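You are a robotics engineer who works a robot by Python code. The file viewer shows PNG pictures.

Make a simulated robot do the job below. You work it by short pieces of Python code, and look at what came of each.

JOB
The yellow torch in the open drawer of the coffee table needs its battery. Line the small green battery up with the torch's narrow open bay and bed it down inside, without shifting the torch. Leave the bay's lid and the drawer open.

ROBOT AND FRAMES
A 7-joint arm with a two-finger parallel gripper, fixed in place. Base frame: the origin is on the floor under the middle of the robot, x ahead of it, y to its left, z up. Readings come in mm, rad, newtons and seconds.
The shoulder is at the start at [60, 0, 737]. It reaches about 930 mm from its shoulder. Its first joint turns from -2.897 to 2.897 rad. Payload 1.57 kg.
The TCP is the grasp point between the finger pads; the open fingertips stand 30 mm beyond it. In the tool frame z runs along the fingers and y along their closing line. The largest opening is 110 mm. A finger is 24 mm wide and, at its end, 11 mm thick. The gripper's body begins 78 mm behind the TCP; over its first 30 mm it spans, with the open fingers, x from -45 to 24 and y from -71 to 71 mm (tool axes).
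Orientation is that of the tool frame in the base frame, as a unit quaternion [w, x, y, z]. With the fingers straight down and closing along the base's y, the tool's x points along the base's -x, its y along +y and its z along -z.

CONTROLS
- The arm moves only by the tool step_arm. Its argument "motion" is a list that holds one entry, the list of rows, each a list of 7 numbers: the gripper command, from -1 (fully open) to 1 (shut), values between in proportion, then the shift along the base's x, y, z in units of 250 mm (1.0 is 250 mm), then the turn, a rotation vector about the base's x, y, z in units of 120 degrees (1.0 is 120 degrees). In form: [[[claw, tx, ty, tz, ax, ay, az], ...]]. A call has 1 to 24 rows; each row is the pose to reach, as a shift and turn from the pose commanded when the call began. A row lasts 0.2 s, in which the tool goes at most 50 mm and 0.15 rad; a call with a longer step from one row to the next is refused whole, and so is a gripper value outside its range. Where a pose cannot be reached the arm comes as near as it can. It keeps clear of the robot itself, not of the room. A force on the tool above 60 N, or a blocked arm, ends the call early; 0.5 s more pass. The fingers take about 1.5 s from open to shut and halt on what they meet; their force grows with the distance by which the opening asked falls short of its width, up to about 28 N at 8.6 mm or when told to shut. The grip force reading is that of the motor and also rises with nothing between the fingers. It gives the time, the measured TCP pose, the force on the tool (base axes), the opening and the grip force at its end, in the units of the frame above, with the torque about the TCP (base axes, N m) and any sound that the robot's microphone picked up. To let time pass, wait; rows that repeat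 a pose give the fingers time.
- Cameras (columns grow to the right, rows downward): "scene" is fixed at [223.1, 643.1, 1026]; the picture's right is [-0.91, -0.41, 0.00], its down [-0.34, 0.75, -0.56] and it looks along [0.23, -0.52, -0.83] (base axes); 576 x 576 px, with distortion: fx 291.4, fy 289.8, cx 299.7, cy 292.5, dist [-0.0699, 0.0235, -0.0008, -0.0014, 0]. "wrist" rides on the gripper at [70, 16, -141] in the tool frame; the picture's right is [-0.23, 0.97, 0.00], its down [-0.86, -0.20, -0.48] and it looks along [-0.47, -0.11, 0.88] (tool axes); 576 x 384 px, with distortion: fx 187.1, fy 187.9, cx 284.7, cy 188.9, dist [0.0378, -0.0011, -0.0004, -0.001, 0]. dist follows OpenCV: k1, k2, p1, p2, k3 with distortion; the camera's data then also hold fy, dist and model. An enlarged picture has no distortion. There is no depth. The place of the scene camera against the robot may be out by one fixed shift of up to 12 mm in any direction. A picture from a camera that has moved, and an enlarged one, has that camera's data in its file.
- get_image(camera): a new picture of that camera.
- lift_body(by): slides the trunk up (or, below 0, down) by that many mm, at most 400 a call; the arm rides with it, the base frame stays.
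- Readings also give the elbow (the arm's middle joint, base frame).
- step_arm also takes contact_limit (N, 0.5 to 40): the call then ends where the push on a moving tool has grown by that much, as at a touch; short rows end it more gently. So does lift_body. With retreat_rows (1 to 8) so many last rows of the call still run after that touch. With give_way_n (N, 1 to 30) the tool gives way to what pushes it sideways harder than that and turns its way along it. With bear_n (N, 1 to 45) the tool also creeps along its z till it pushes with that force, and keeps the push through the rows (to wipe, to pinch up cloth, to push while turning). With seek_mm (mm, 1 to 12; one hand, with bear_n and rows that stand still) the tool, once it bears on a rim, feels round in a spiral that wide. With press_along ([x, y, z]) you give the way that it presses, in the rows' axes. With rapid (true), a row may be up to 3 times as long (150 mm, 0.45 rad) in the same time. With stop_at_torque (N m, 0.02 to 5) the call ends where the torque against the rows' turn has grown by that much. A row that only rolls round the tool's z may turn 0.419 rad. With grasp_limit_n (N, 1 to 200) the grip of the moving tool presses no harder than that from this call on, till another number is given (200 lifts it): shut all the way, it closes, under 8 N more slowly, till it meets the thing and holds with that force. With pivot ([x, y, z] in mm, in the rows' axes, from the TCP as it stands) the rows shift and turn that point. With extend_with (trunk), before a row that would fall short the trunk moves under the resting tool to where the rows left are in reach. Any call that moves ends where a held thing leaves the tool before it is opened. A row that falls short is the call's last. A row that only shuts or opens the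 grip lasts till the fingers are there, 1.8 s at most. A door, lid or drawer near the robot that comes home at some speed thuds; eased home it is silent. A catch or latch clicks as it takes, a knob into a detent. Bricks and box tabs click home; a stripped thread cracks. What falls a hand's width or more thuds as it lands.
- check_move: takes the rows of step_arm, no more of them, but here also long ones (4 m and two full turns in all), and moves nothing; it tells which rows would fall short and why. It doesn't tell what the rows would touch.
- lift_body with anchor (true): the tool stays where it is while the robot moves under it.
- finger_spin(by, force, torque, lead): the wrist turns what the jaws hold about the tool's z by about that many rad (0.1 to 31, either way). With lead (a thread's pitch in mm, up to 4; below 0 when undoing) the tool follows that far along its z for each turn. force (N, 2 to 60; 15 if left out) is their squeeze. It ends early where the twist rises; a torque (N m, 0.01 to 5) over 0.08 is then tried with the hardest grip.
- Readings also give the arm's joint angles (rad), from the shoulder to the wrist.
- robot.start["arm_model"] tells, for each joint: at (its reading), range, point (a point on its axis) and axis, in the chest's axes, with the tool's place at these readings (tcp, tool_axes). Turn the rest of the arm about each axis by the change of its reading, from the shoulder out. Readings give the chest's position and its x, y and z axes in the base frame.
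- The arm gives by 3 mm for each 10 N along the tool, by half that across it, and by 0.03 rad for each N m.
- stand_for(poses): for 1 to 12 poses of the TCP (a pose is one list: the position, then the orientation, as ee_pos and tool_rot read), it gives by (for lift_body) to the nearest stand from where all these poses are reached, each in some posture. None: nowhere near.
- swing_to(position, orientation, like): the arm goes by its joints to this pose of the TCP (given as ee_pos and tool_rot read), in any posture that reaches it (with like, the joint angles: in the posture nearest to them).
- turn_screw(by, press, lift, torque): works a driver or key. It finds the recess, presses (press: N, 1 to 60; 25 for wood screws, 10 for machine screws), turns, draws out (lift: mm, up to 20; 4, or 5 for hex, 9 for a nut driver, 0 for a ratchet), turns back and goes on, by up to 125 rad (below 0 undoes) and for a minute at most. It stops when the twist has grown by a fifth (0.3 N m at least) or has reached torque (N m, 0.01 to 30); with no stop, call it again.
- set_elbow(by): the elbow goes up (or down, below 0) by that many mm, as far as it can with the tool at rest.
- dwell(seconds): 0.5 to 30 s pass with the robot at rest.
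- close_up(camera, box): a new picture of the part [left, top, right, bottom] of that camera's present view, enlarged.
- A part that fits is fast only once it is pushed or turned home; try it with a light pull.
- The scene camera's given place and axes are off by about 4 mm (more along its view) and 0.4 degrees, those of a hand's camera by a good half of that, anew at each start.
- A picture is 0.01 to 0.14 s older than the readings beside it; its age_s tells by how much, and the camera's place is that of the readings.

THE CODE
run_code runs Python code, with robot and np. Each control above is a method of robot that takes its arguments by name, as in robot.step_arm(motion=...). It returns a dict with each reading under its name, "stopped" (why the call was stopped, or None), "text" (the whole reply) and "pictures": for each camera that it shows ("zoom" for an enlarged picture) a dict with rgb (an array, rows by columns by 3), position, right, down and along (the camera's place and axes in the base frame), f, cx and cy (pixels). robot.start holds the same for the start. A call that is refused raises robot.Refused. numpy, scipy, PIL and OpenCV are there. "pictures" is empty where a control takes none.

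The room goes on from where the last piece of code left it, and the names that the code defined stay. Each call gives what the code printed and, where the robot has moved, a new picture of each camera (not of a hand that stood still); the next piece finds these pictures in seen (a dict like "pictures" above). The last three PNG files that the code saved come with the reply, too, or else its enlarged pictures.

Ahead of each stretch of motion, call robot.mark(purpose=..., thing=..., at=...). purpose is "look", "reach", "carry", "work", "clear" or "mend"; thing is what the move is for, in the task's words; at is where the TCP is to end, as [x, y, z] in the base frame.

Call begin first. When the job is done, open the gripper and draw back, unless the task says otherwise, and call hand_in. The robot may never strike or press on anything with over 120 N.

Request:
begin()

```text
The code runs in /workdir/runs/start0.
t: 0.0
ee_pos: [355.6, 114.1, 603.4]
tool_rot: [0.001, 0.0, 1.0, 0.0]
wrist_force: [-0.3, 0.4, -0.2]
wrist_torque: [-0.01, 0.01, 0.01]
gripper_width: 110.0
gripper_force: 0.0
joint angles: [-0.353, -0.286, 0.422, 2.1, -0.009, 0.918, 0.36]
elbow: [73.7, 5.2, 1037.1]
trunk travel left (down, up): [-144.0, 446.0]
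chest position: [-10.6, 0.7, 739.2]
chest axes: [[0.9999, 0.0001, 0.0145], [-0.0001, 1.0, -0.0001], [-0.0145, 0.0001, 0.9999]]
at 0 s; pictures: scene, wrist
```

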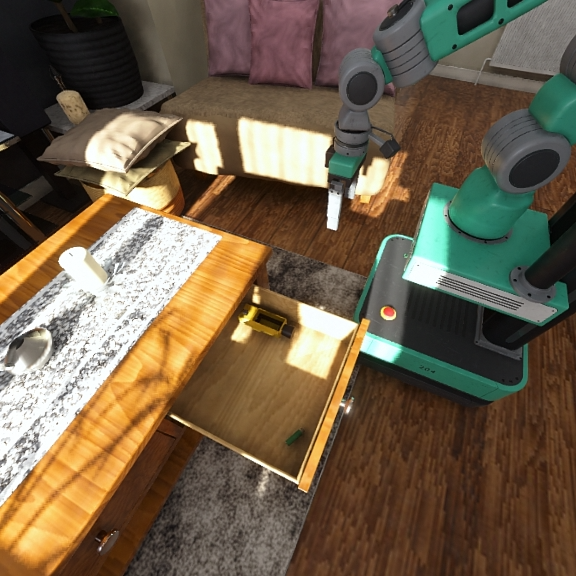

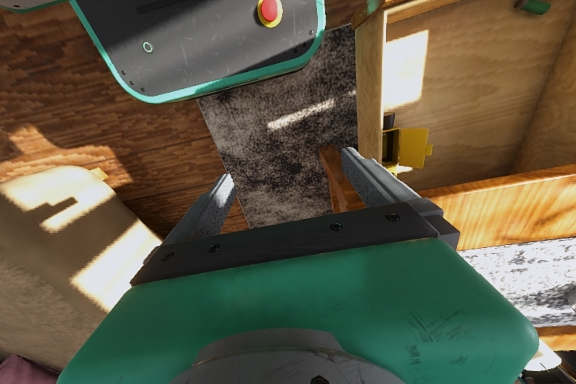

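```python
print(robot.start.keys())
print(robot.start['arm_model'])
for k,v in robot.start['pictures'].items():
    print(k,{a:b for a,b in v.items() if a!='rgb'})
from PIL import Image
def save(p,name):
    Image.fromarray(p['rgb']).save(name)
z1=robot.close_up(camera='scene',box=[222,280,318,376])
print(z1['text'])
z2=robot.close_up(camera='scene',box=[247,390,343,486])
z3=robot.close_up(camera='wrist',box=[360,100,456,196])
for i,z in enumerate((z1,z2,z3)):
    p=z['pictures']['zoom']; save(p,f'z{i}.png'); print({a:b for a,b in p.items() if a!='rgb'}, p['rgb'].shape)
```

```text
dict_keys(['stopped', 'text', 't', 'ee_pos', 'tool_rot', 'wrist_force', 'wrist_torque', 'gripper_width', 'gripper_force', 'joint angles', 'elbow', 'trunk travel left (down, up)', 'chest position', 'chest axes', 'pictures', 'arm_model'])
{'at': [-0.35291, -0.28554, 0.42237, 2.09911, -0.00873, 0.91804, 0.35989], 'range': [[-2.86234, 2.86234], [-1.46608, 2.05949], [-0.45379, 1.65806], [0.03491, 2.56563], [-1.46608, 1.46608], [-2.00713, 2.00713], [-3.00197, 3.00197]], 'point': [[68.3, 0.0, -167.8], [70.7, -0.1, -3.8], [31.5, -15.3, 146.9], [88.2, 4.8, 296.0], [323.7, 92.3, 140.9], [379.8, 114.0, 92.4], [377.9, 114.0, 22.4]], 'axis': [[-0.0145, 0.0001, -0.9999], [-0.3455, 0.9384, 0.0051], [-0.3455, 0.9384, 0.0051], [-0.3455, 0.9384, 0.0051], [-0.5905, -0.2132, -0.7783], [-0.3518, 0.936, 0.0105], [-0.0281, 0.0007, -0.9996]], 'slides': [False, False, False, False, False, False, False], 'tcp': [373.0, 114.2, -150.5], 'tool_axes': [[-0.9996, 0.0001, 0.0281], [0.0002, 1.0, 0.0007], [-0.0281, 0.0007, -0.9996]]}
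scene {'position': array([ 223.1,  643.1, 1026. ]), 'right': array([-0.9132, -0.4076,  0.    ]), 'down': array([-0.3366,  0.7541, -0.5639]), 'along': array([ 0.2299, -0.515 , -0.8258]), 'f': 291.4, 'cx': 299.7, 'cy': 292.5, 'fy': 289.8, 'dist': array([-0.0699,  0.0235, -0.0008, -0.0014,  0.    ]), 'model': 'radial', 'age_s': 0.033}
wrist {'position': array([286.4, 131.2, 744.3]), 'right': array([ 0.2272,  0.9738, -0.    ]), 'down': array([ 0.8554, -0.1995,  0.4779]), 'along': array([ 0.4653, -0.1087, -0.8784]), 'f': 187.1, 'cx': 284.7, 'cy': 188.9, 'fy': 187.9, 'dist': array([ 0.0378, -0.0011, -0.0004, -0.001 ,  0.    ]), 'model': 'radial', 'age_s': 0.025}
5.91 times; it has an f, cx and cy of its own
{'position': array([ 223.1,  643.1, 1026. ]), 'right': array([-0.9132, -0.4076,  0.    ]), 'down': array([-0.3366,  0.7541, -0.5639]), 'along': array([ 0.2299, -0.515 , -0.8258]), 'f': 1722.6, 'cx': 465.0, 'cy': 74.5, 'age_s': 0.033} (576, 576, 3)
{'position': array([ 223.1,  643.1, 1026. ]), 'right': array([-0.9132, -0.4076,  0.    ]), 'down': array([-0.3366,  0.7541, -0.5639]), 'along': array([ 0.2299, -0.515 , -0.8258]), 'f': 1647.0, 'cx': 314.1, 'cy': -558.7, 'age_s': 0.033} (576, 576, 3)
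{'position': array([286.4, 131.2, 744.3]), 'right': array([ 0.2272,  0.9738, -0.    ]), 'down': array([ 0.8554, -0.1995,  0.4779]), 'along': array([ 0.4653, -0.1087, -0.8784]), 'f': 761.8, 'cx': -203.1, 'cy': 355.1, 'age_s': 0.025} (384, 576, 3)
at 0 s; pictures: z0.png, z1.png, z2.png
```

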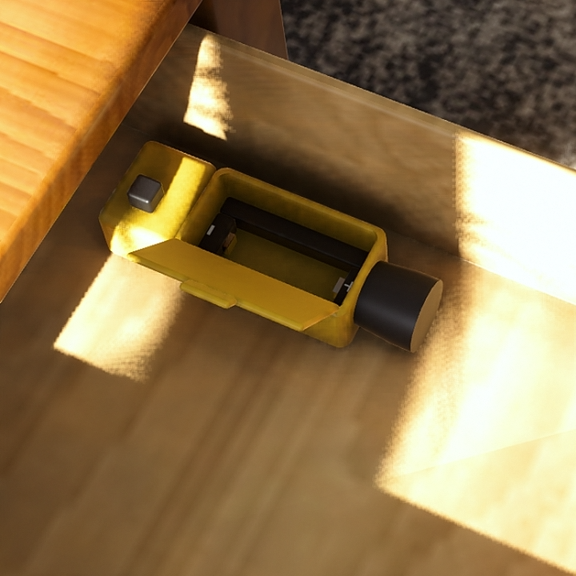

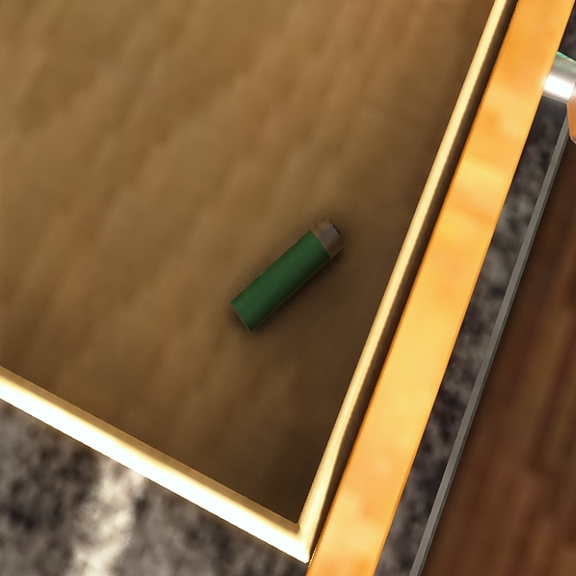

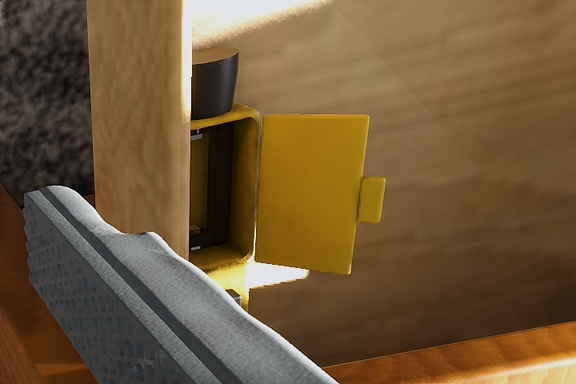

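```python
import cv2
from scipy.spatial.transform import Rotation as Rot
def ray(p,u,v):
    if 'dist' in p:
        K=np.array([[p['f'],0,p['cx']],[0,p.get('fy',p['f']),p['cy']],[0,0,1.]])
        x,y=cv2.undistortPoints(np.array([[[u,v]]],float),K,np.array(p['dist']))[0,0]
    else:
        x=(u-p['cx'])/p['f']; y=(v-p['cy'])/p.get('fy',p['f'])
    d=x*np.array(p['right'])+y*np.array(p['down'])+np.array(p['along'])
    return np.array(p['position'],float), d/np.linalg.norm(d)
def proj(p,X):
    d=np.array(X,float)-p['position']
    c=np.array([d@p['right'],d@p['down'],d@p['along']])
    if 'dist' in p:
        K=np.array([[p['f'],0,p['cx']],[0,p.get('fy',p['f']),p['cy']],[0,0,1.]])
        return cv2.projectPoints(c.reshape(1,3),np.zeros(3),np.zeros(3),K,np.array(p['dist']))[0][0,0]
    return np.array([p['cx']+p['f']*c[0]/c[2],p['cy']+p.get('fy',p['f'])*c[1]/c[2]])
def onz(p,u,v,z):
    o,d=ray(p,u,v); return o+d*(z-o[2])/d[2]
def tri(*obs):
    A=np.zeros((3,3));b=np.zeros(3);rs=[]
    for p,u,v in obs:
        o,d=ray(p,u,v);M=np.eye(3)-np.outer(d,d);A+=M;b+=M@o;rs.append((o,d,M))
    X=np.linalg.solve(A,b)
    return X.round(1),[round(float(np.linalg.norm(M@(X-o))),1) for o,d,M in rs]
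def zoom(cam,box,name=None):
    p=robot.close_up(camera=cam,box=[int(b) for b in box])['pictures']['zoom']
    if name: save(p,name)
    return p
def crop(p,box,s,name,gain=1):
    im=np.clip((p['rgb'][box[1]:box[3],box[0]:box[2]]/255.)**(1/gain)*255,0,255).astype(np.uint8)
    im=cv2.resize(im,None,fx=s,fy=s,interpolation=cv2.INTER_CUBIC)
    Image.fromarray(im).save(name)
np.set_printoptions(suppress=True,precision=3)
S_t=z1['pictures']['zoom'];S_b=z2['pictures']['zoom'];W_t=z3['pictures']['zoom']
S0=robot.start['pictures']['scene'];W0=robot.start['pictures']['wrist']
W_b=zoom('wrist',[490,0,576,58],'a.png')
crop(S_t,[90,120,450,380],3,'b.png',1.6)
crop(W_t,[170,30,410,320],3,'c.png',1.6)
```

```text
at 0 s; pictures: a.png, b.png, c.png
```

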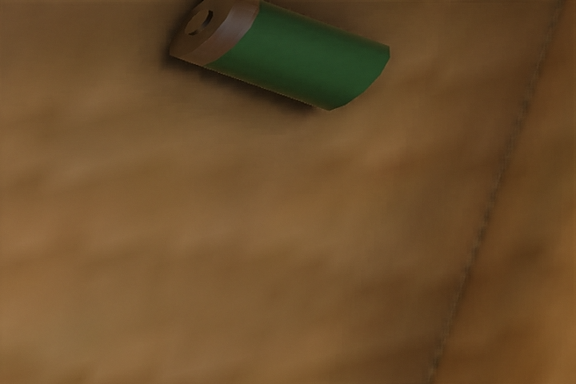

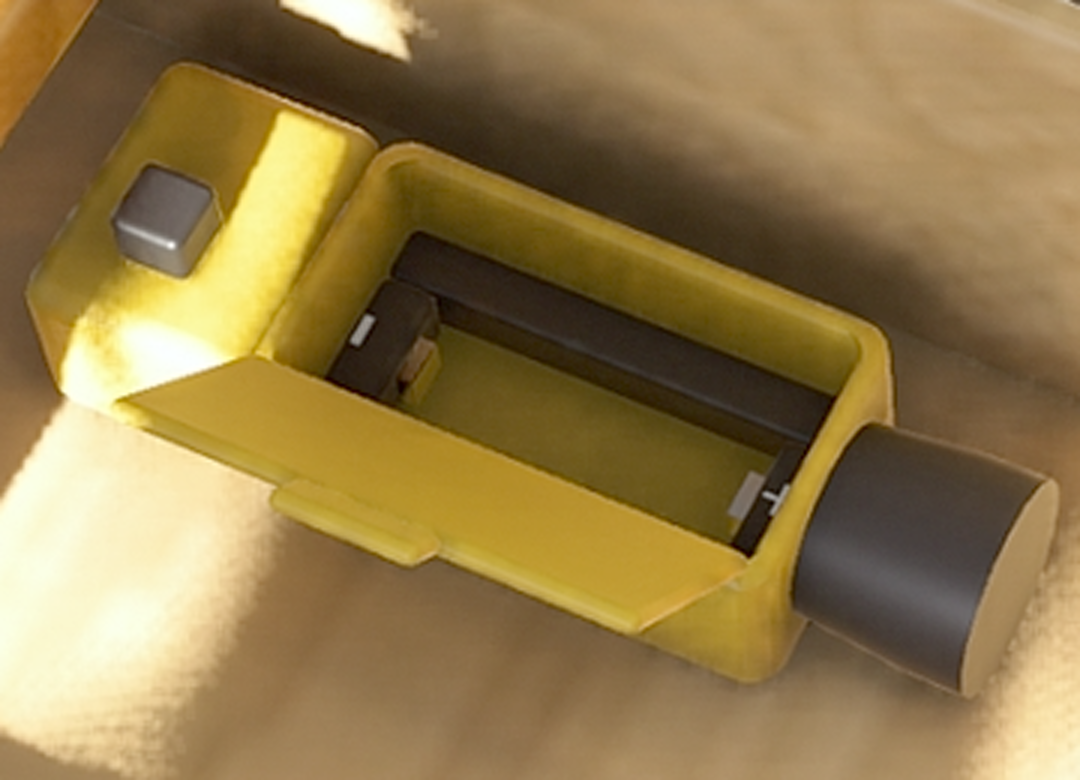

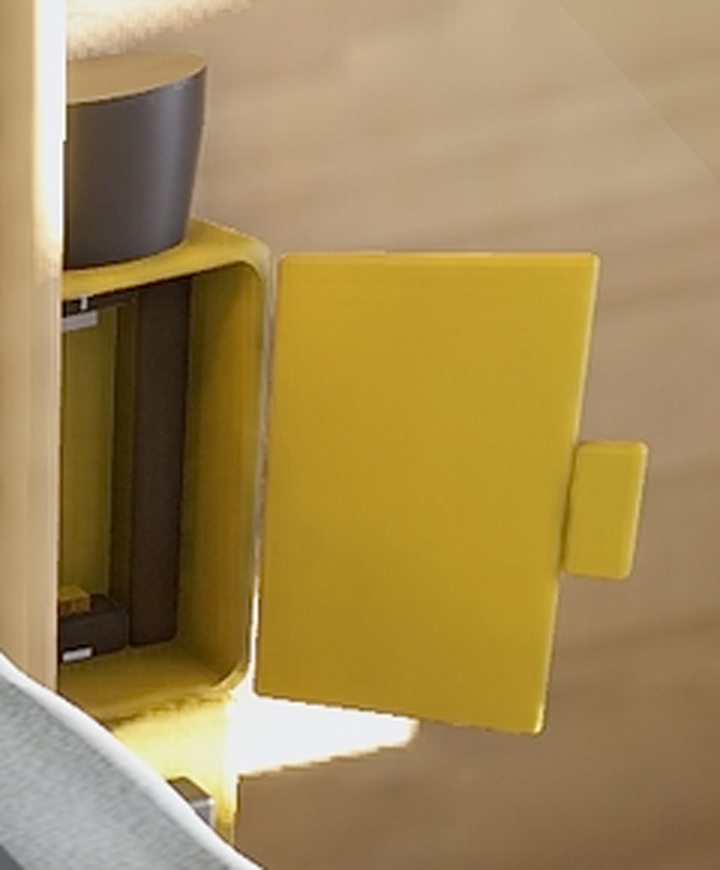

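```python
def cs(x,y): return (S_t,90+(x+.5)/3-.5,120+(y+.5)/3-.5)
def cw(x,y): return (W_t,170+(x+.5)/3-.5,30+(y+.5)/3-.5)
for n,a,b in [('lidfree lens',(637,620),(598,255)),('lidfree far',(115,402),(541,733)),('hinge lens',(747,560),(282,255)),('hinge far',(255,355),(256,692)),('minus',(362,329),(77,654)),('plus',(776,499),(85,298))]:
    print(n,tri(cs(*a),cw(*b)))
print('bat plus',tri((S_b,333,230),(W_b,198,21)))
print('bat minus',tri((S_b,240,317),(W_b,360,75)))
crop(S0,[150,220,400,520],4,'a.png',1.2)
crop(W0,[300,0,576,260],4,'b.png',1.2)
```

```text
lidfree lens (array([417.1, 379.1, 371.8]), [1.6, 1.6])
lidfree far (array([500.6, 379. , 372.4]), [1.4, 1.4])
hinge lens (array([417.3, 349.4, 336.3]), [1.7, 1.7])
hinge far (array([500.2, 349. , 336.9]), [1.3, 1.3])
minus (array([497.2, 327.3, 311.5]), [1.2, 1.2])
plus (array([424.9, 327.6, 311.4]), [1.8, 1.8])
bat plus (array([263.8, 538.2, 299.5]), [2.1, 2.1])
bat minus (array([285.1, 581.7, 301.3]), [2.7, 2.7])
at 0 s; pictures: a.png, b.png
```

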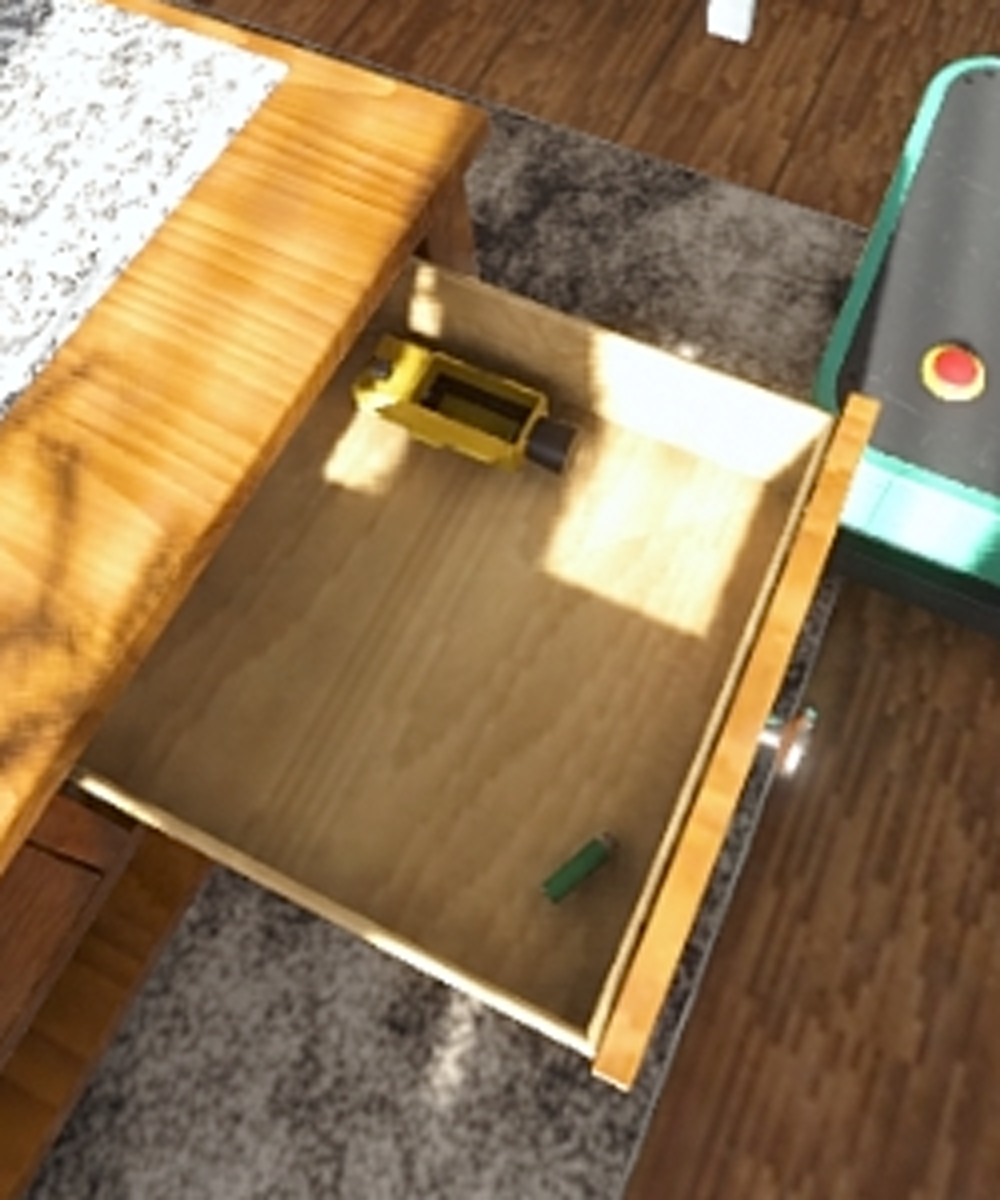

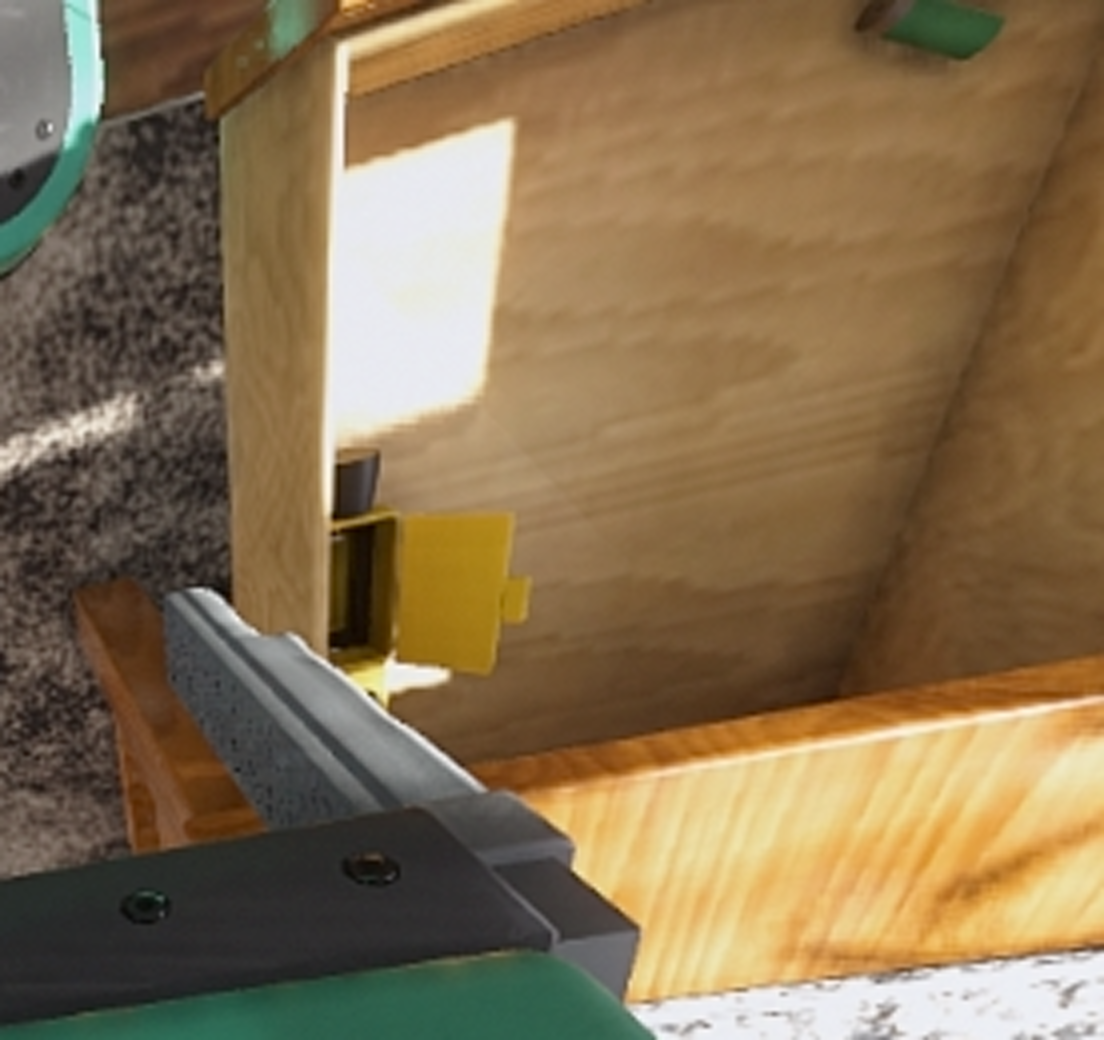

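```python
def c0(x,y): return (S0,150+(x+.5)/4-.5,220+(y+.5)/4-.5)
def w0(x,y): return (W0,300+(x+.5)/4-.5,0+(y+.5)/4-.5)
print('corner',tri(c0(832,417),w0(342,47)))
zt=tri(c0(832,417),w0(342,47))[0][2]
for n,a in [('front +y corner',(592,1048)),('side +y',(85,780)),('side -y',(415,260)),('front panel',(850,395)),('front panel',(880,402)),('front panel',(594,1072)),('front panel',(628,1090))]:
    print(n,onz(*c0(*a),zt))
print('floor corner',onz(*c0(765,480),293))
for z in (420,440,460):
    print(z,'table edge',onz(*c0(485,112),z),onz(*c0(0,835),z),onz(*w0(540,790),z),onz(*w0(1100,698),z))
print('torch')
for n,a,z in [('rim far -y',(400,143),336),('rim lens -y',(885,328),336),('rim lens +y',(745,585),336),('rail',(420,232),311.5),('rail',(390,275),311.5),('rail',(833,400),311.5),('rail',(810,440),311.5),('end',(178,62),336),('end',(28,292),336),('minus block',(435,298),311.5),('minus block',(380,398),311.5),('spring',(435,345),305),('spring',(408,385),305),('plus c',(752,473),308),('plus c',(728,515),308),('plus block',(790,443),311.5),('plus block',(733,545),311.5)]:
    print(n,onz(*cs(*a),z))
for n,a,z in [('rail +y in',(135,300),311.5),('rail +y in',(130,642),311.5),('rail +y out',(192,280),311.5),('rail +y out',(175,638),311.5)]:
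    print(n,onz(*cw(*a),z))
p=zoom('scene',[300,130,410,240],'a.png')
```

```text
corner (array([233.2, 281.4, 401.4]), [2.5, 2.5])
front +y corner [228.244 640.096 401.4  ]
side +y [513.63 640.06 401.4 ]
side -y [519.332 280.398 401.4  ]
front panel [225.321 261.758 401.4  ]
front panel [206.916 259.014 401.4  ]
front panel [223.478 648.418 401.4  ]
front panel [206.569 648.627 401.4  ]
floor corner [259.308 283.966 293.   ]
420 table edge [528.884 157.545 420.   ] [527.064 679.152 420.   ] [543.691 375.916 420.   ] [546.438 598.479 420.   ]
440 table edge [518.792 173.57  440.   ] [517.032 677.962 440.   ] [527.824 360.824 440.   ] [530.401 569.661 440.   ]
460 table edge [508.701 189.595 460.   ] [507.    676.772 460.   ] [511.956 345.732 460.   ] [514.364 540.844 460.   ]
torch
rim far -y [497.146 306.962 336.   ]
rim lens -y [413.869 305.841 336.   ]
rim lens +y [414.057 353.334 336.   ]
rail [495.995 308.345 311.5  ]
rail [496.576 317.241 311.5  ]
rail [422.523 308.772 311.5  ]
rail [422.716 316.567 311.5  ]
end [536.246 308.089 336.   ]
end [536.353 353.626 336.   ]
minus block [488.056 318.019 311.5  ]
minus block [487.377 337.332 311.5  ]
spring [486.392 322.608 305.   ]
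spring [486.859 330.701 305.   ]
plus c [429.403 323.848 308.   ]
plus c [429.554 331.902 308.   ]
plus block [425.327 318.307 311.5  ]
plus block [425.548 337.708 311.5  ]
rail +y in [429.318 336.758 311.5  ]
rail +y in [498.291 337.662 311.5  ]
rail +y out [427.966 346.921 311.5  ]
rail +y out [499.462 346.383 311.5  ]
at 0 s; pictures: a.png
```

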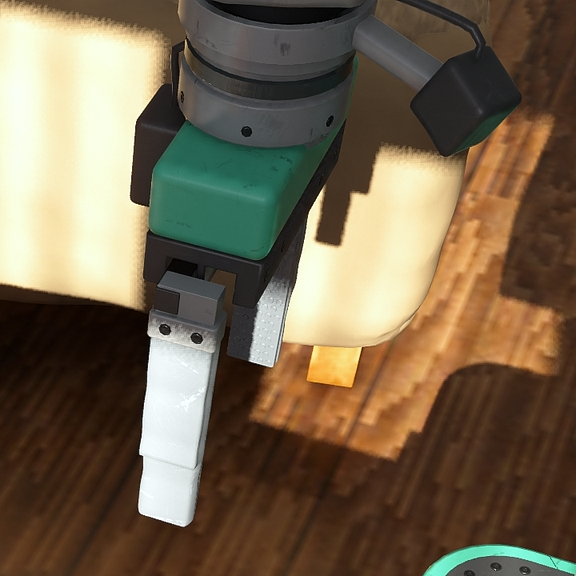

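```python
import time
def mosaic(cam,box,s=5.5):
    # undistorted hi-res mosaic of part of the view
    w,h=(96,64) if cam=='wrist' else (96,96)
    W,H=(576,384) if cam=='wrist' else (576,576)
    xs=np.linspace(box[0],box[2]-w,max(1,int(np.ceil((box[2]-box[0]-w)/(w*0.9)))+1))
    ys=np.linspace(box[1],box[3]-h,max(1,int(np.ceil((box[3]-box[1]-h)/(h*0.9)))+1))
    T=[zoom(cam,[x,y,int(x)+w,int(y)+h]) for y in ys for x in xs]
    f=(187.5 if cam=='wrist' else 290.6)*s
    x0=min(-t['cx']/t['f'] for t in T);x1=max((W-1-t['cx'])/t['f'] for t in T)
    y0=min(-t['cy']/t['f'] for t in T);y1=max((H-1-t['cy'])/t['f'] for t in T)
    cx,cy=-x0*f,-y0*f;sz=(int((x1-x0)*f),int((y1-y0)*f))
    acc=np.zeros((sz[1],sz[0],3),np.float32);wt=np.zeros((sz[1],sz[0]),np.float32)
    for t in T:
        k=f/t['f'];M=np.array([[k,0,cx-k*t['cx']],[0,k,cy-k*t['cy']]])
        acc+=cv2.warpAffine(t['rgb'].astype(np.float32),M,sz);wt+=cv2.warpAffine(np.ones((H,W),np.float32),M,sz)
    p={k:T[0][k] for k in('position','right','down','along')}
    p.update(f=f,cx=cx,cy=cy,rgb=np.clip(acc/np.maximum(wt,1e-3)[...,None],0,255).astype(np.uint8))
    return p
t=time.time()
M0=mosaic('wrist',[310,0,576,230])
print(time.time()-t,M0['rgb'].shape);save(M0,'a.png')
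t=time.time()
MS=mosaic('scene',[160,235,385,500],4)
print(time.time()-t,MS['rgb'].shape);save(MS,'b.png')
```

```text
6.089804649353027 (1228, 1387, 3)
7.538318634033203 (1102, 947, 3)
at 0 s; pictures: a.png, b.png
```

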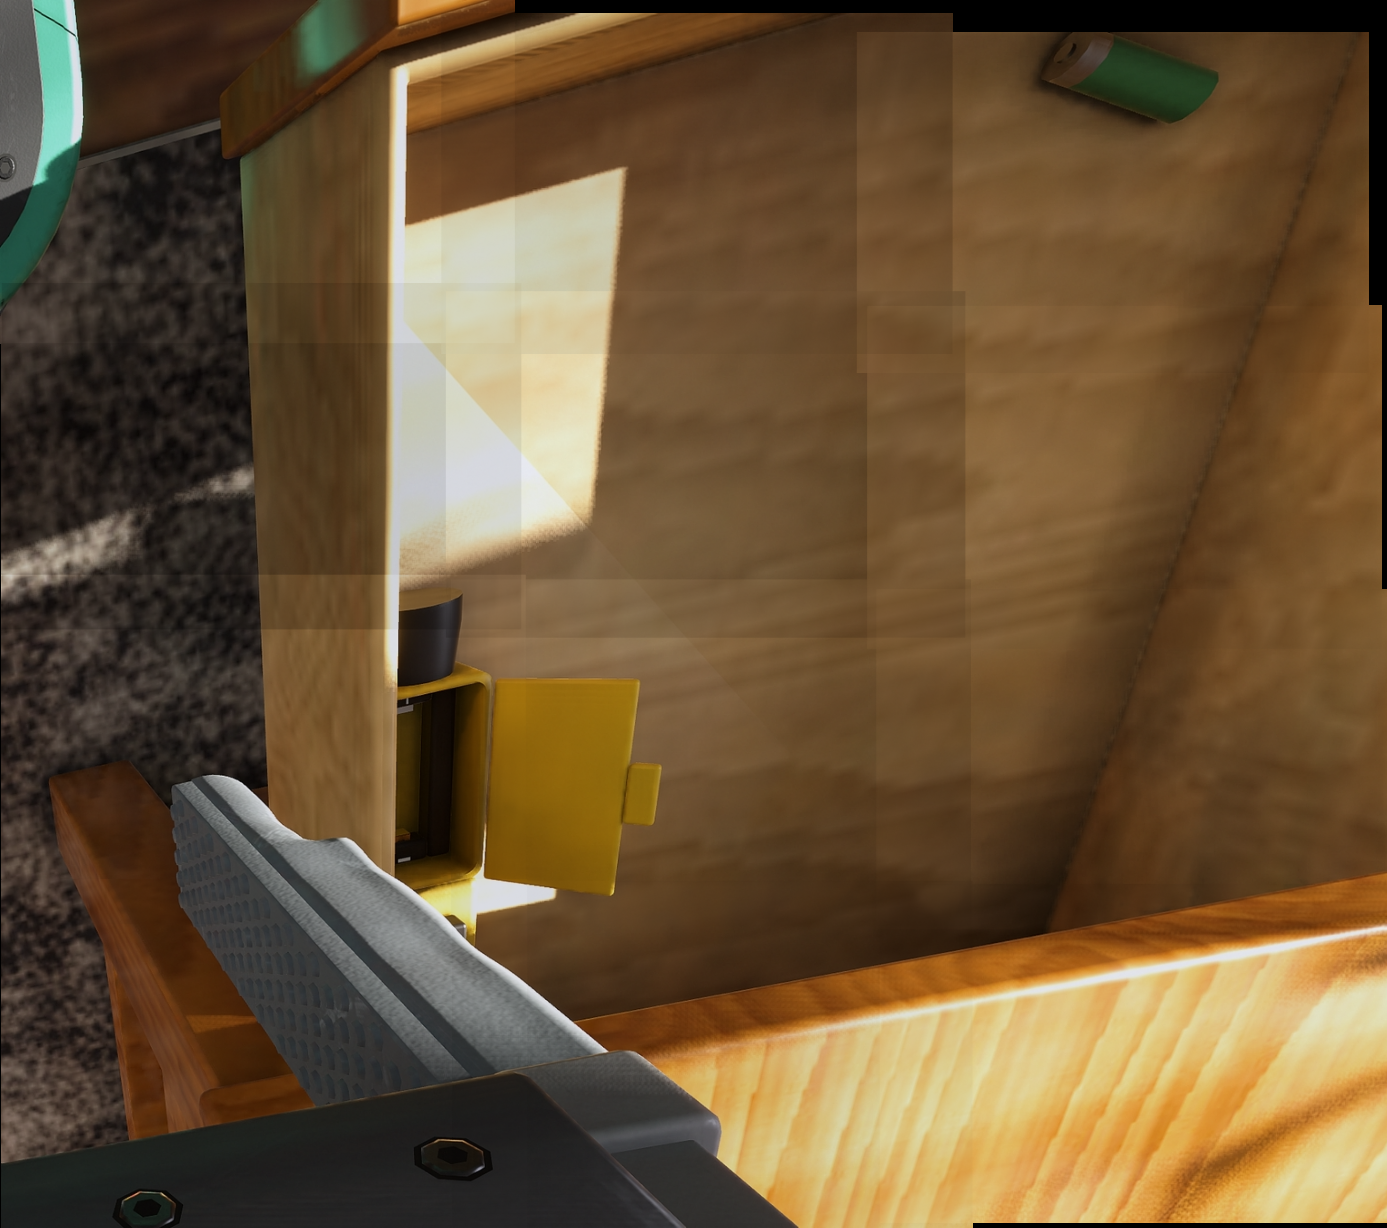

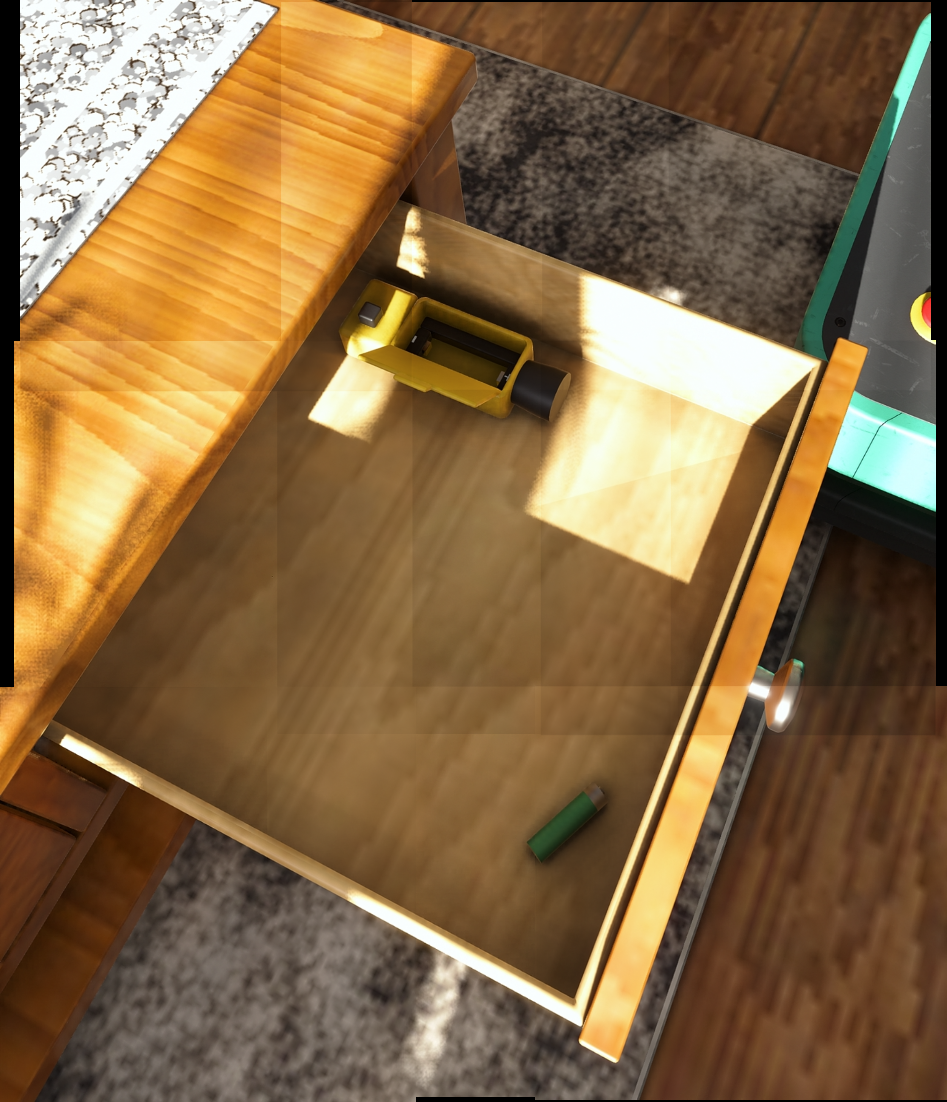

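```python
print('sun',tri((MS,689,581),(M0,626,168)))
R0=Rot.from_quat([0,1,0,0])
def q2R(q): return Rot.from_quat([q[1],q[2],q[3],q[0]])
def R2q(R): x,y,z,w=R.as_quat(); return [w,x,y,z]
def ori(yaw,pitch=0,roll=0):
    # pitch>0: hand leans toward tool +x ; roll>0: hand leans toward tool -y
    return Rot.from_euler('z',yaw,degrees=True)*Rot.from_euler('x',roll,degrees=True)*Rot.from_euler('y',-pitch,degrees=True)*R0
cmd={'p':np.array(robot.start['ee_pos'],float),'R':q2R(robot.start['tool_rot']),'w':110.}
def g(w): return float(np.clip(1-2*w/110,-1,1))
def rows_from(poses):
    return [[g(w),*((np.array(p)-cmd['p'])/250).tolist(),*((R*cmd['R'].inv()).as_rotvec()/np.radians(120)).tolist()] for p,R,w in poses]
def path(p,R=None,w=None,n=8,via=()):
    R=cmd['R'] if R is None else R; w=cmd['w'] if w is None else w
    P=[cmd['p'],*[np.array(v,float) for v in via],np.array(p,float)]
    rv=(R*cmd['R'].inv()).as_rotvec();out=[]
    for i in range(1,n+1):
        s=(1-np.cos(np.pi*i/n))/2;Q=list(P)
        while len(Q)>1: Q=[a*(1-s)+b*s for a,b in zip(Q,Q[1:])]
        out.append((Q[0],Rot.from_rotvec(rv*s)*cmd['R'],cmd['w']+(w-cmd['w'])*s))
    return out
def run(poses,**kw):
    global last
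    last=robot.step_arm(motion=[rows_from(poses)],**kw)
    p,R,w=poses[-1];cmd.update(p=np.array(p,float),R=R,w=w)
    if last['stopped']: cmd.update(p=np.array(last['ee_pos'],float),R=q2R(last['tool_rot']))
    print(last['text']);return last
print(ori(0,10,0).apply([0,0,-1]),ori(0,0,10).apply([0,0,-1]))
G_s=p
F0=mosaic('wrist',[120,130,470,290])
ps=path([372,345,495],ori(25),85,n=10,via=[[372,240,570]])
print(robot.check_move(motion=[rows_from(ps)])['text'])
robot.mark(purpose='reach',thing='green battery',at=[278,566,326])
r1=run(ps)
```

```text
sun (array([261.8, 404. , 296.4]), [3.2, 3.2])
[-0.174  0.     0.985] [ 0.    -0.174  0.985]
every row is in reach
t: 3.5
ee_pos: [372.2, 345.1, 493.3]
tool_rot: [0.0, -0.216, 0.976, 0.001]
wrist_force: [0.1, 0.4, 0.6]
wrist_torque: [0.02, -0.01, -0.02]
gripper_width: 83.9
gripper_force: 0.0
joint angles: [-0.815, 0.326, 0.478, 1.564, -0.017, 0.784, 0.391]
elbow: [187.8, 134.4, 967.8]
joints allow a turn about the tool's z of: [2.618, -3.316]
trunk travel left (down, up): [-144.0, 446.0]
chest position: [-10.4, 0.7, 739.2]
chest axes: [[0.9999, 0.0, 0.0145], [0.0, 1.0, -0.0001], [-0.0145, 0.0001, 0.9999]]
at 4 s; pictures: scene, wrist, 037_zoom.png, 038_zoom.png, 039_zoom.png
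```

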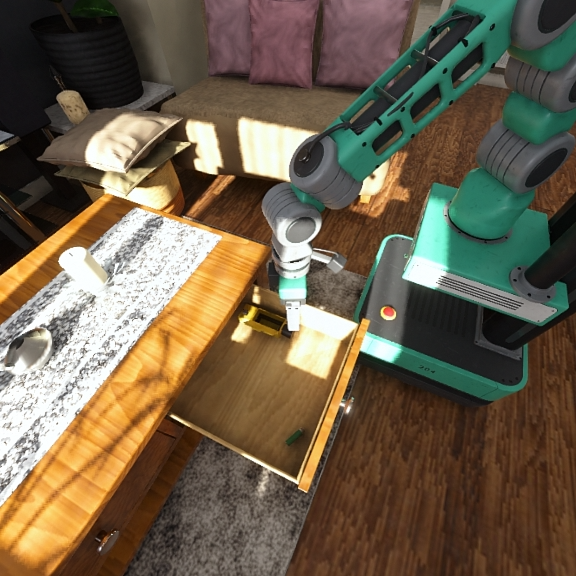

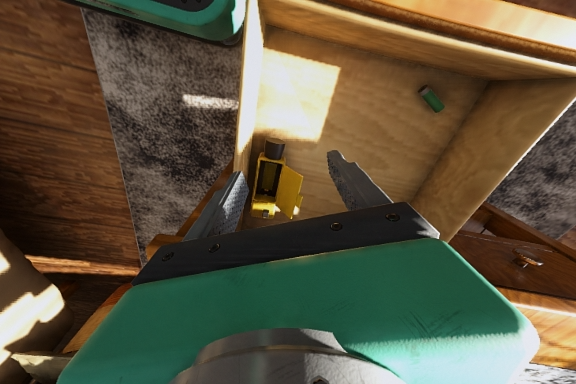

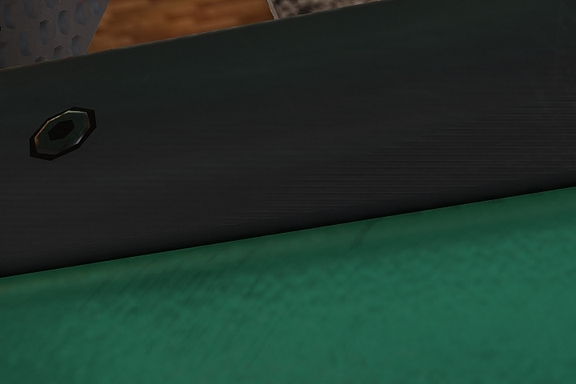

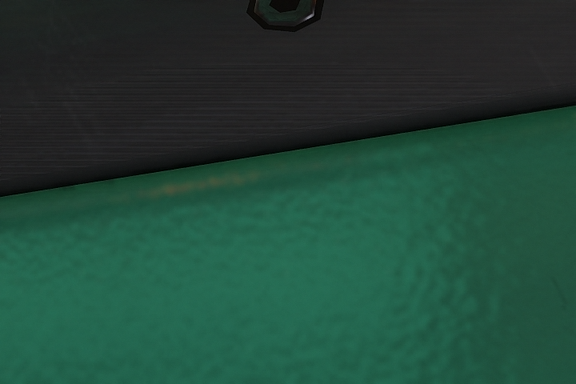

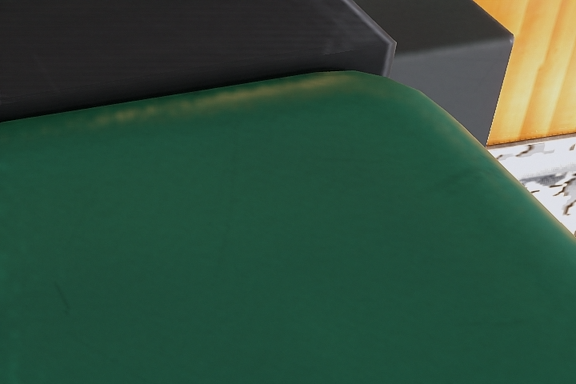

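```python
T1=zoom('wrist',[222,146,318,210])
B1=zoom('wrist',[384,68,480,132])
M1=mosaic('wrist',[170,0,576,260],4)
G1=zoom('scene',[252,240,348,336])
crop(T1,[150,0,510,384],3,'a.png',1.7)
crop(B1,[170,70,410,300],4,'b.png',1.4)
save(M1,'c.png')
```

```text
at 4 s; pictures: a.png, b.png, c.png
```

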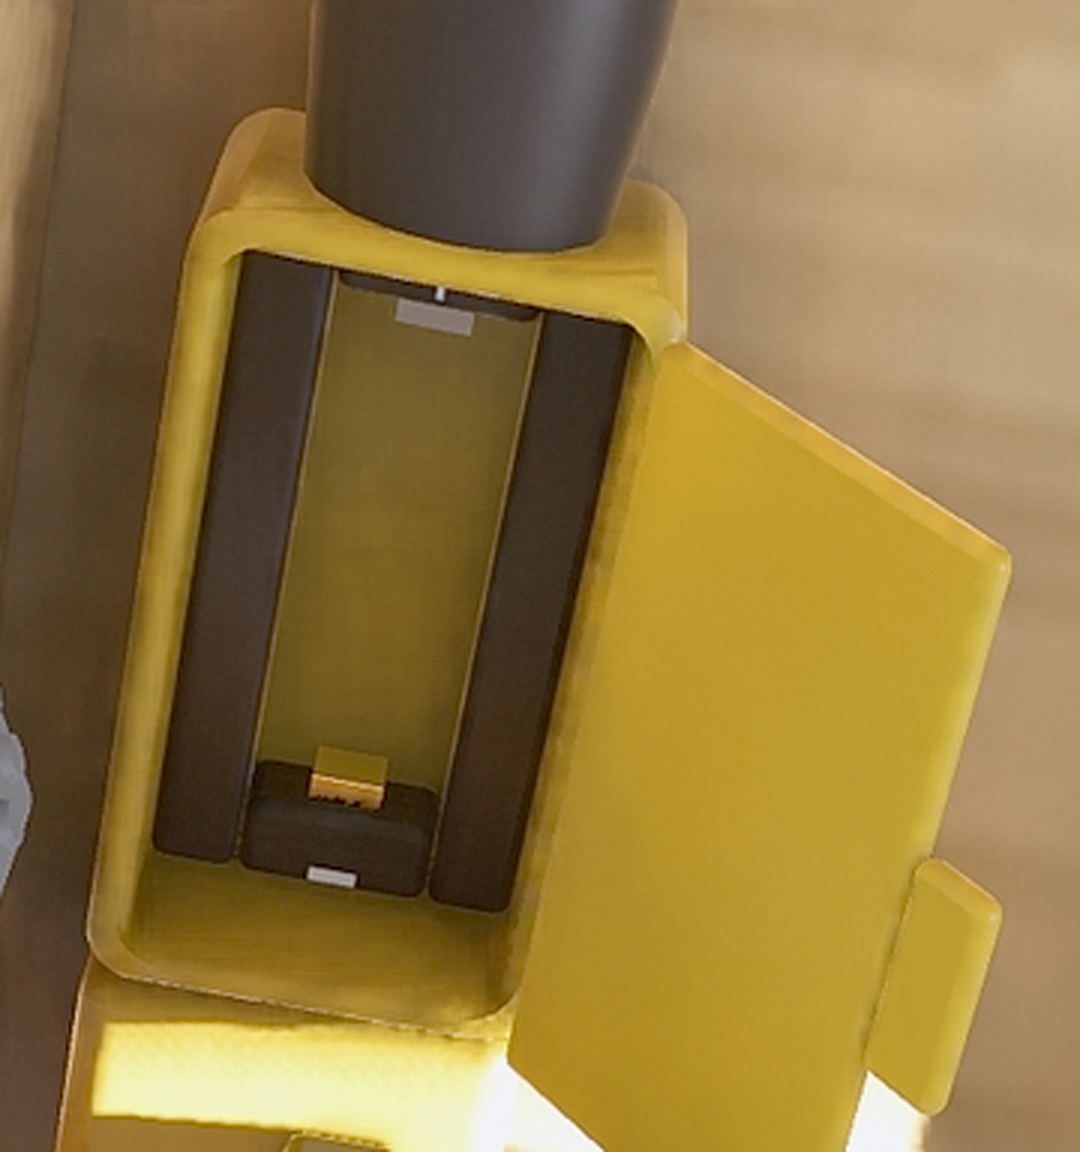

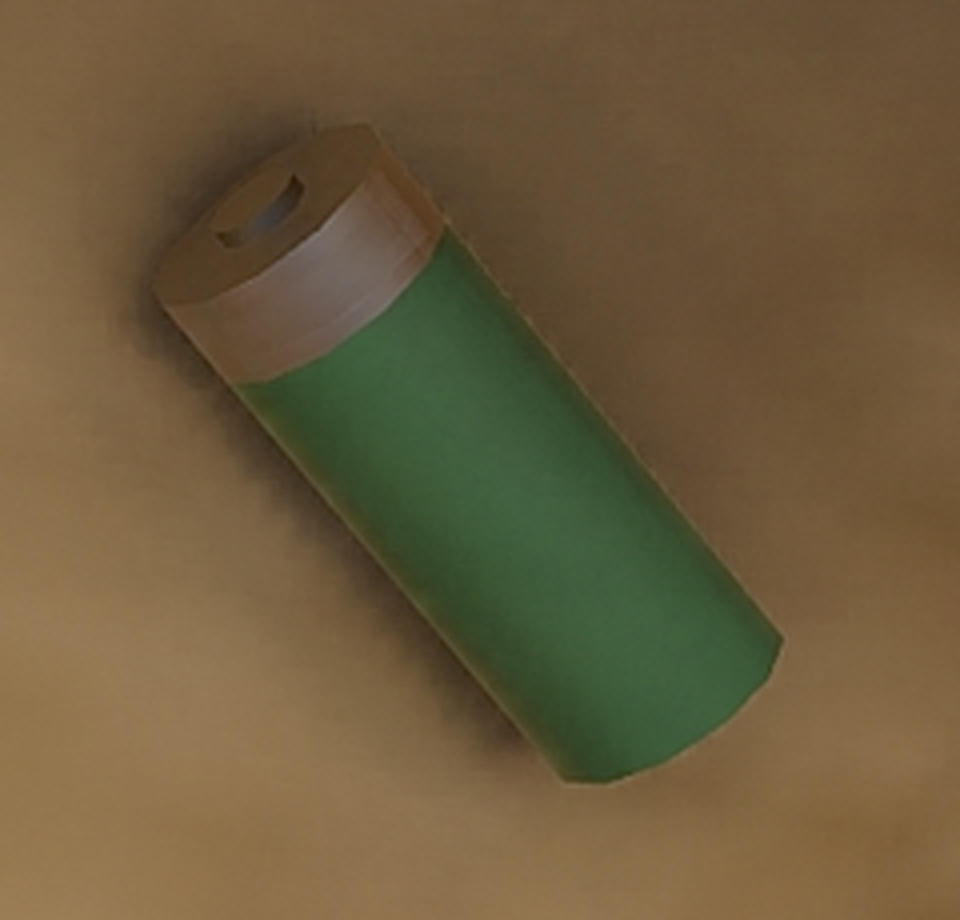

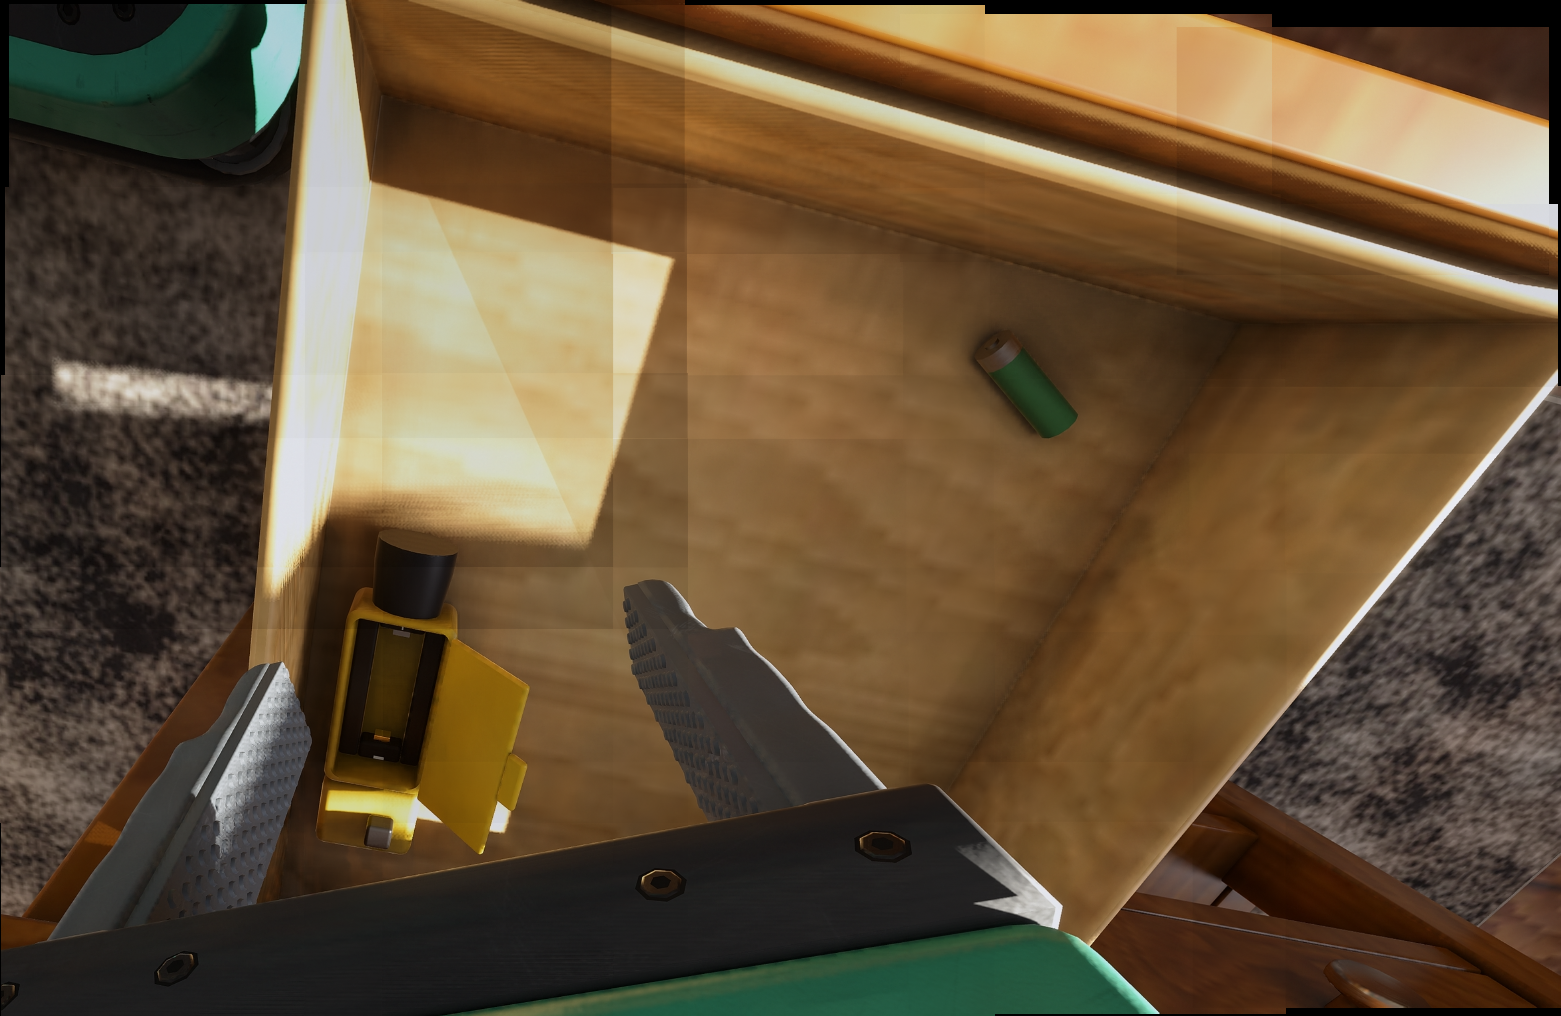

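```python
def t1(x,y): return (T1,150+(x+.5)/3-.5,(y+.5)/3-.5)
def b1(x,y): return (B1,170+(x+.5)/4-.5,70+(y+.5)/4-.5)
feat={'lidfree lens':(cs(637,620),cw(598,255),t1(1005,563)),
'hinge lens':(cs(747,560),cw(282,255),t1(668,350)),
'minus':(cs(362,329),cw(77,654),t1(331.5,877)),
'lidfree far':(cs(115,402),cw(541,733),(M1,481,853)),
'plusc +y':(cs(728,513),cw(97,326),t1(472,335)),
'sun':((MS,689,581),(M0,626,168),(M1,673,259)),
'nub':((S_b,335,227),(W_b,196,20),b1(255,203))}
for n,o in feat.items(): print(n,'WW',tri(*o[1:]),'all',tri(*o),'SW1',tri(o[0],o[2]))
save(F0,'a.png');crop(G1,[0,0,576,576],2,'b.png')
```

```text
lidfree lens WW (array([422. , 386.3, 361. ]), [0.6, 0.6]) all (array([416.8, 380.8, 372.5]), [1.9, 2.6, 3.0]) SW1 (array([413.3, 382.4, 379.5]), [0.1, 0.1])
hinge lens WW (array([422.1, 355.5, 325. ]), [0.5, 0.5]) all (array([417.1, 351.3, 336.7]), [2.2, 2.6, 3.2]) SW1 (array([413.1, 353.8, 346.2]), [0.3, 0.3])
minus WW (array([503.9, 332.9, 298.7]), [0.8, 0.8]) all (array([496.9, 329.3, 310.9]), [2.0, 2.5, 3.5]) SW1 (array([491.5, 332.1, 320. ]), [1.2, 1.2])
lidfree far WW (array([508.2, 386.8, 359.8]), [1.2, 1.2]) all (array([499.9, 380.9, 372. ]), [1.7, 2.9, 3.6]) SW1 (array([495.6, 382.3, 377.3]), [1.5, 1.5])
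plusc +y WW (array([436.8, 337. , 295.5]), [1.2, 1.2]) all (array([431.4, 333.3, 308.1]), [2.4, 3.0, 3.4]) SW1 (array([426.4, 336.4, 319.1]), [0.1, 0.1])
sun WW (array([263.4, 410.1, 287.5]), [1.1, 1.1]) all (array([262.3, 405.5, 297. ]), [4.0, 2.9, 2.8]) SW1 (array([261.1, 406.3, 301.8]), [2.9, 2.9])
nub WW (array([264.5, 544.3, 292.9]), [0.9, 0.9]) all (array([263.9, 537.6, 301.3]), [2.7, 2.1, 1.7]) SW1 (array([263. , 537.6, 303.5]), [1.9, 1.9])
at 4 s; pictures: a.png, b.png
```

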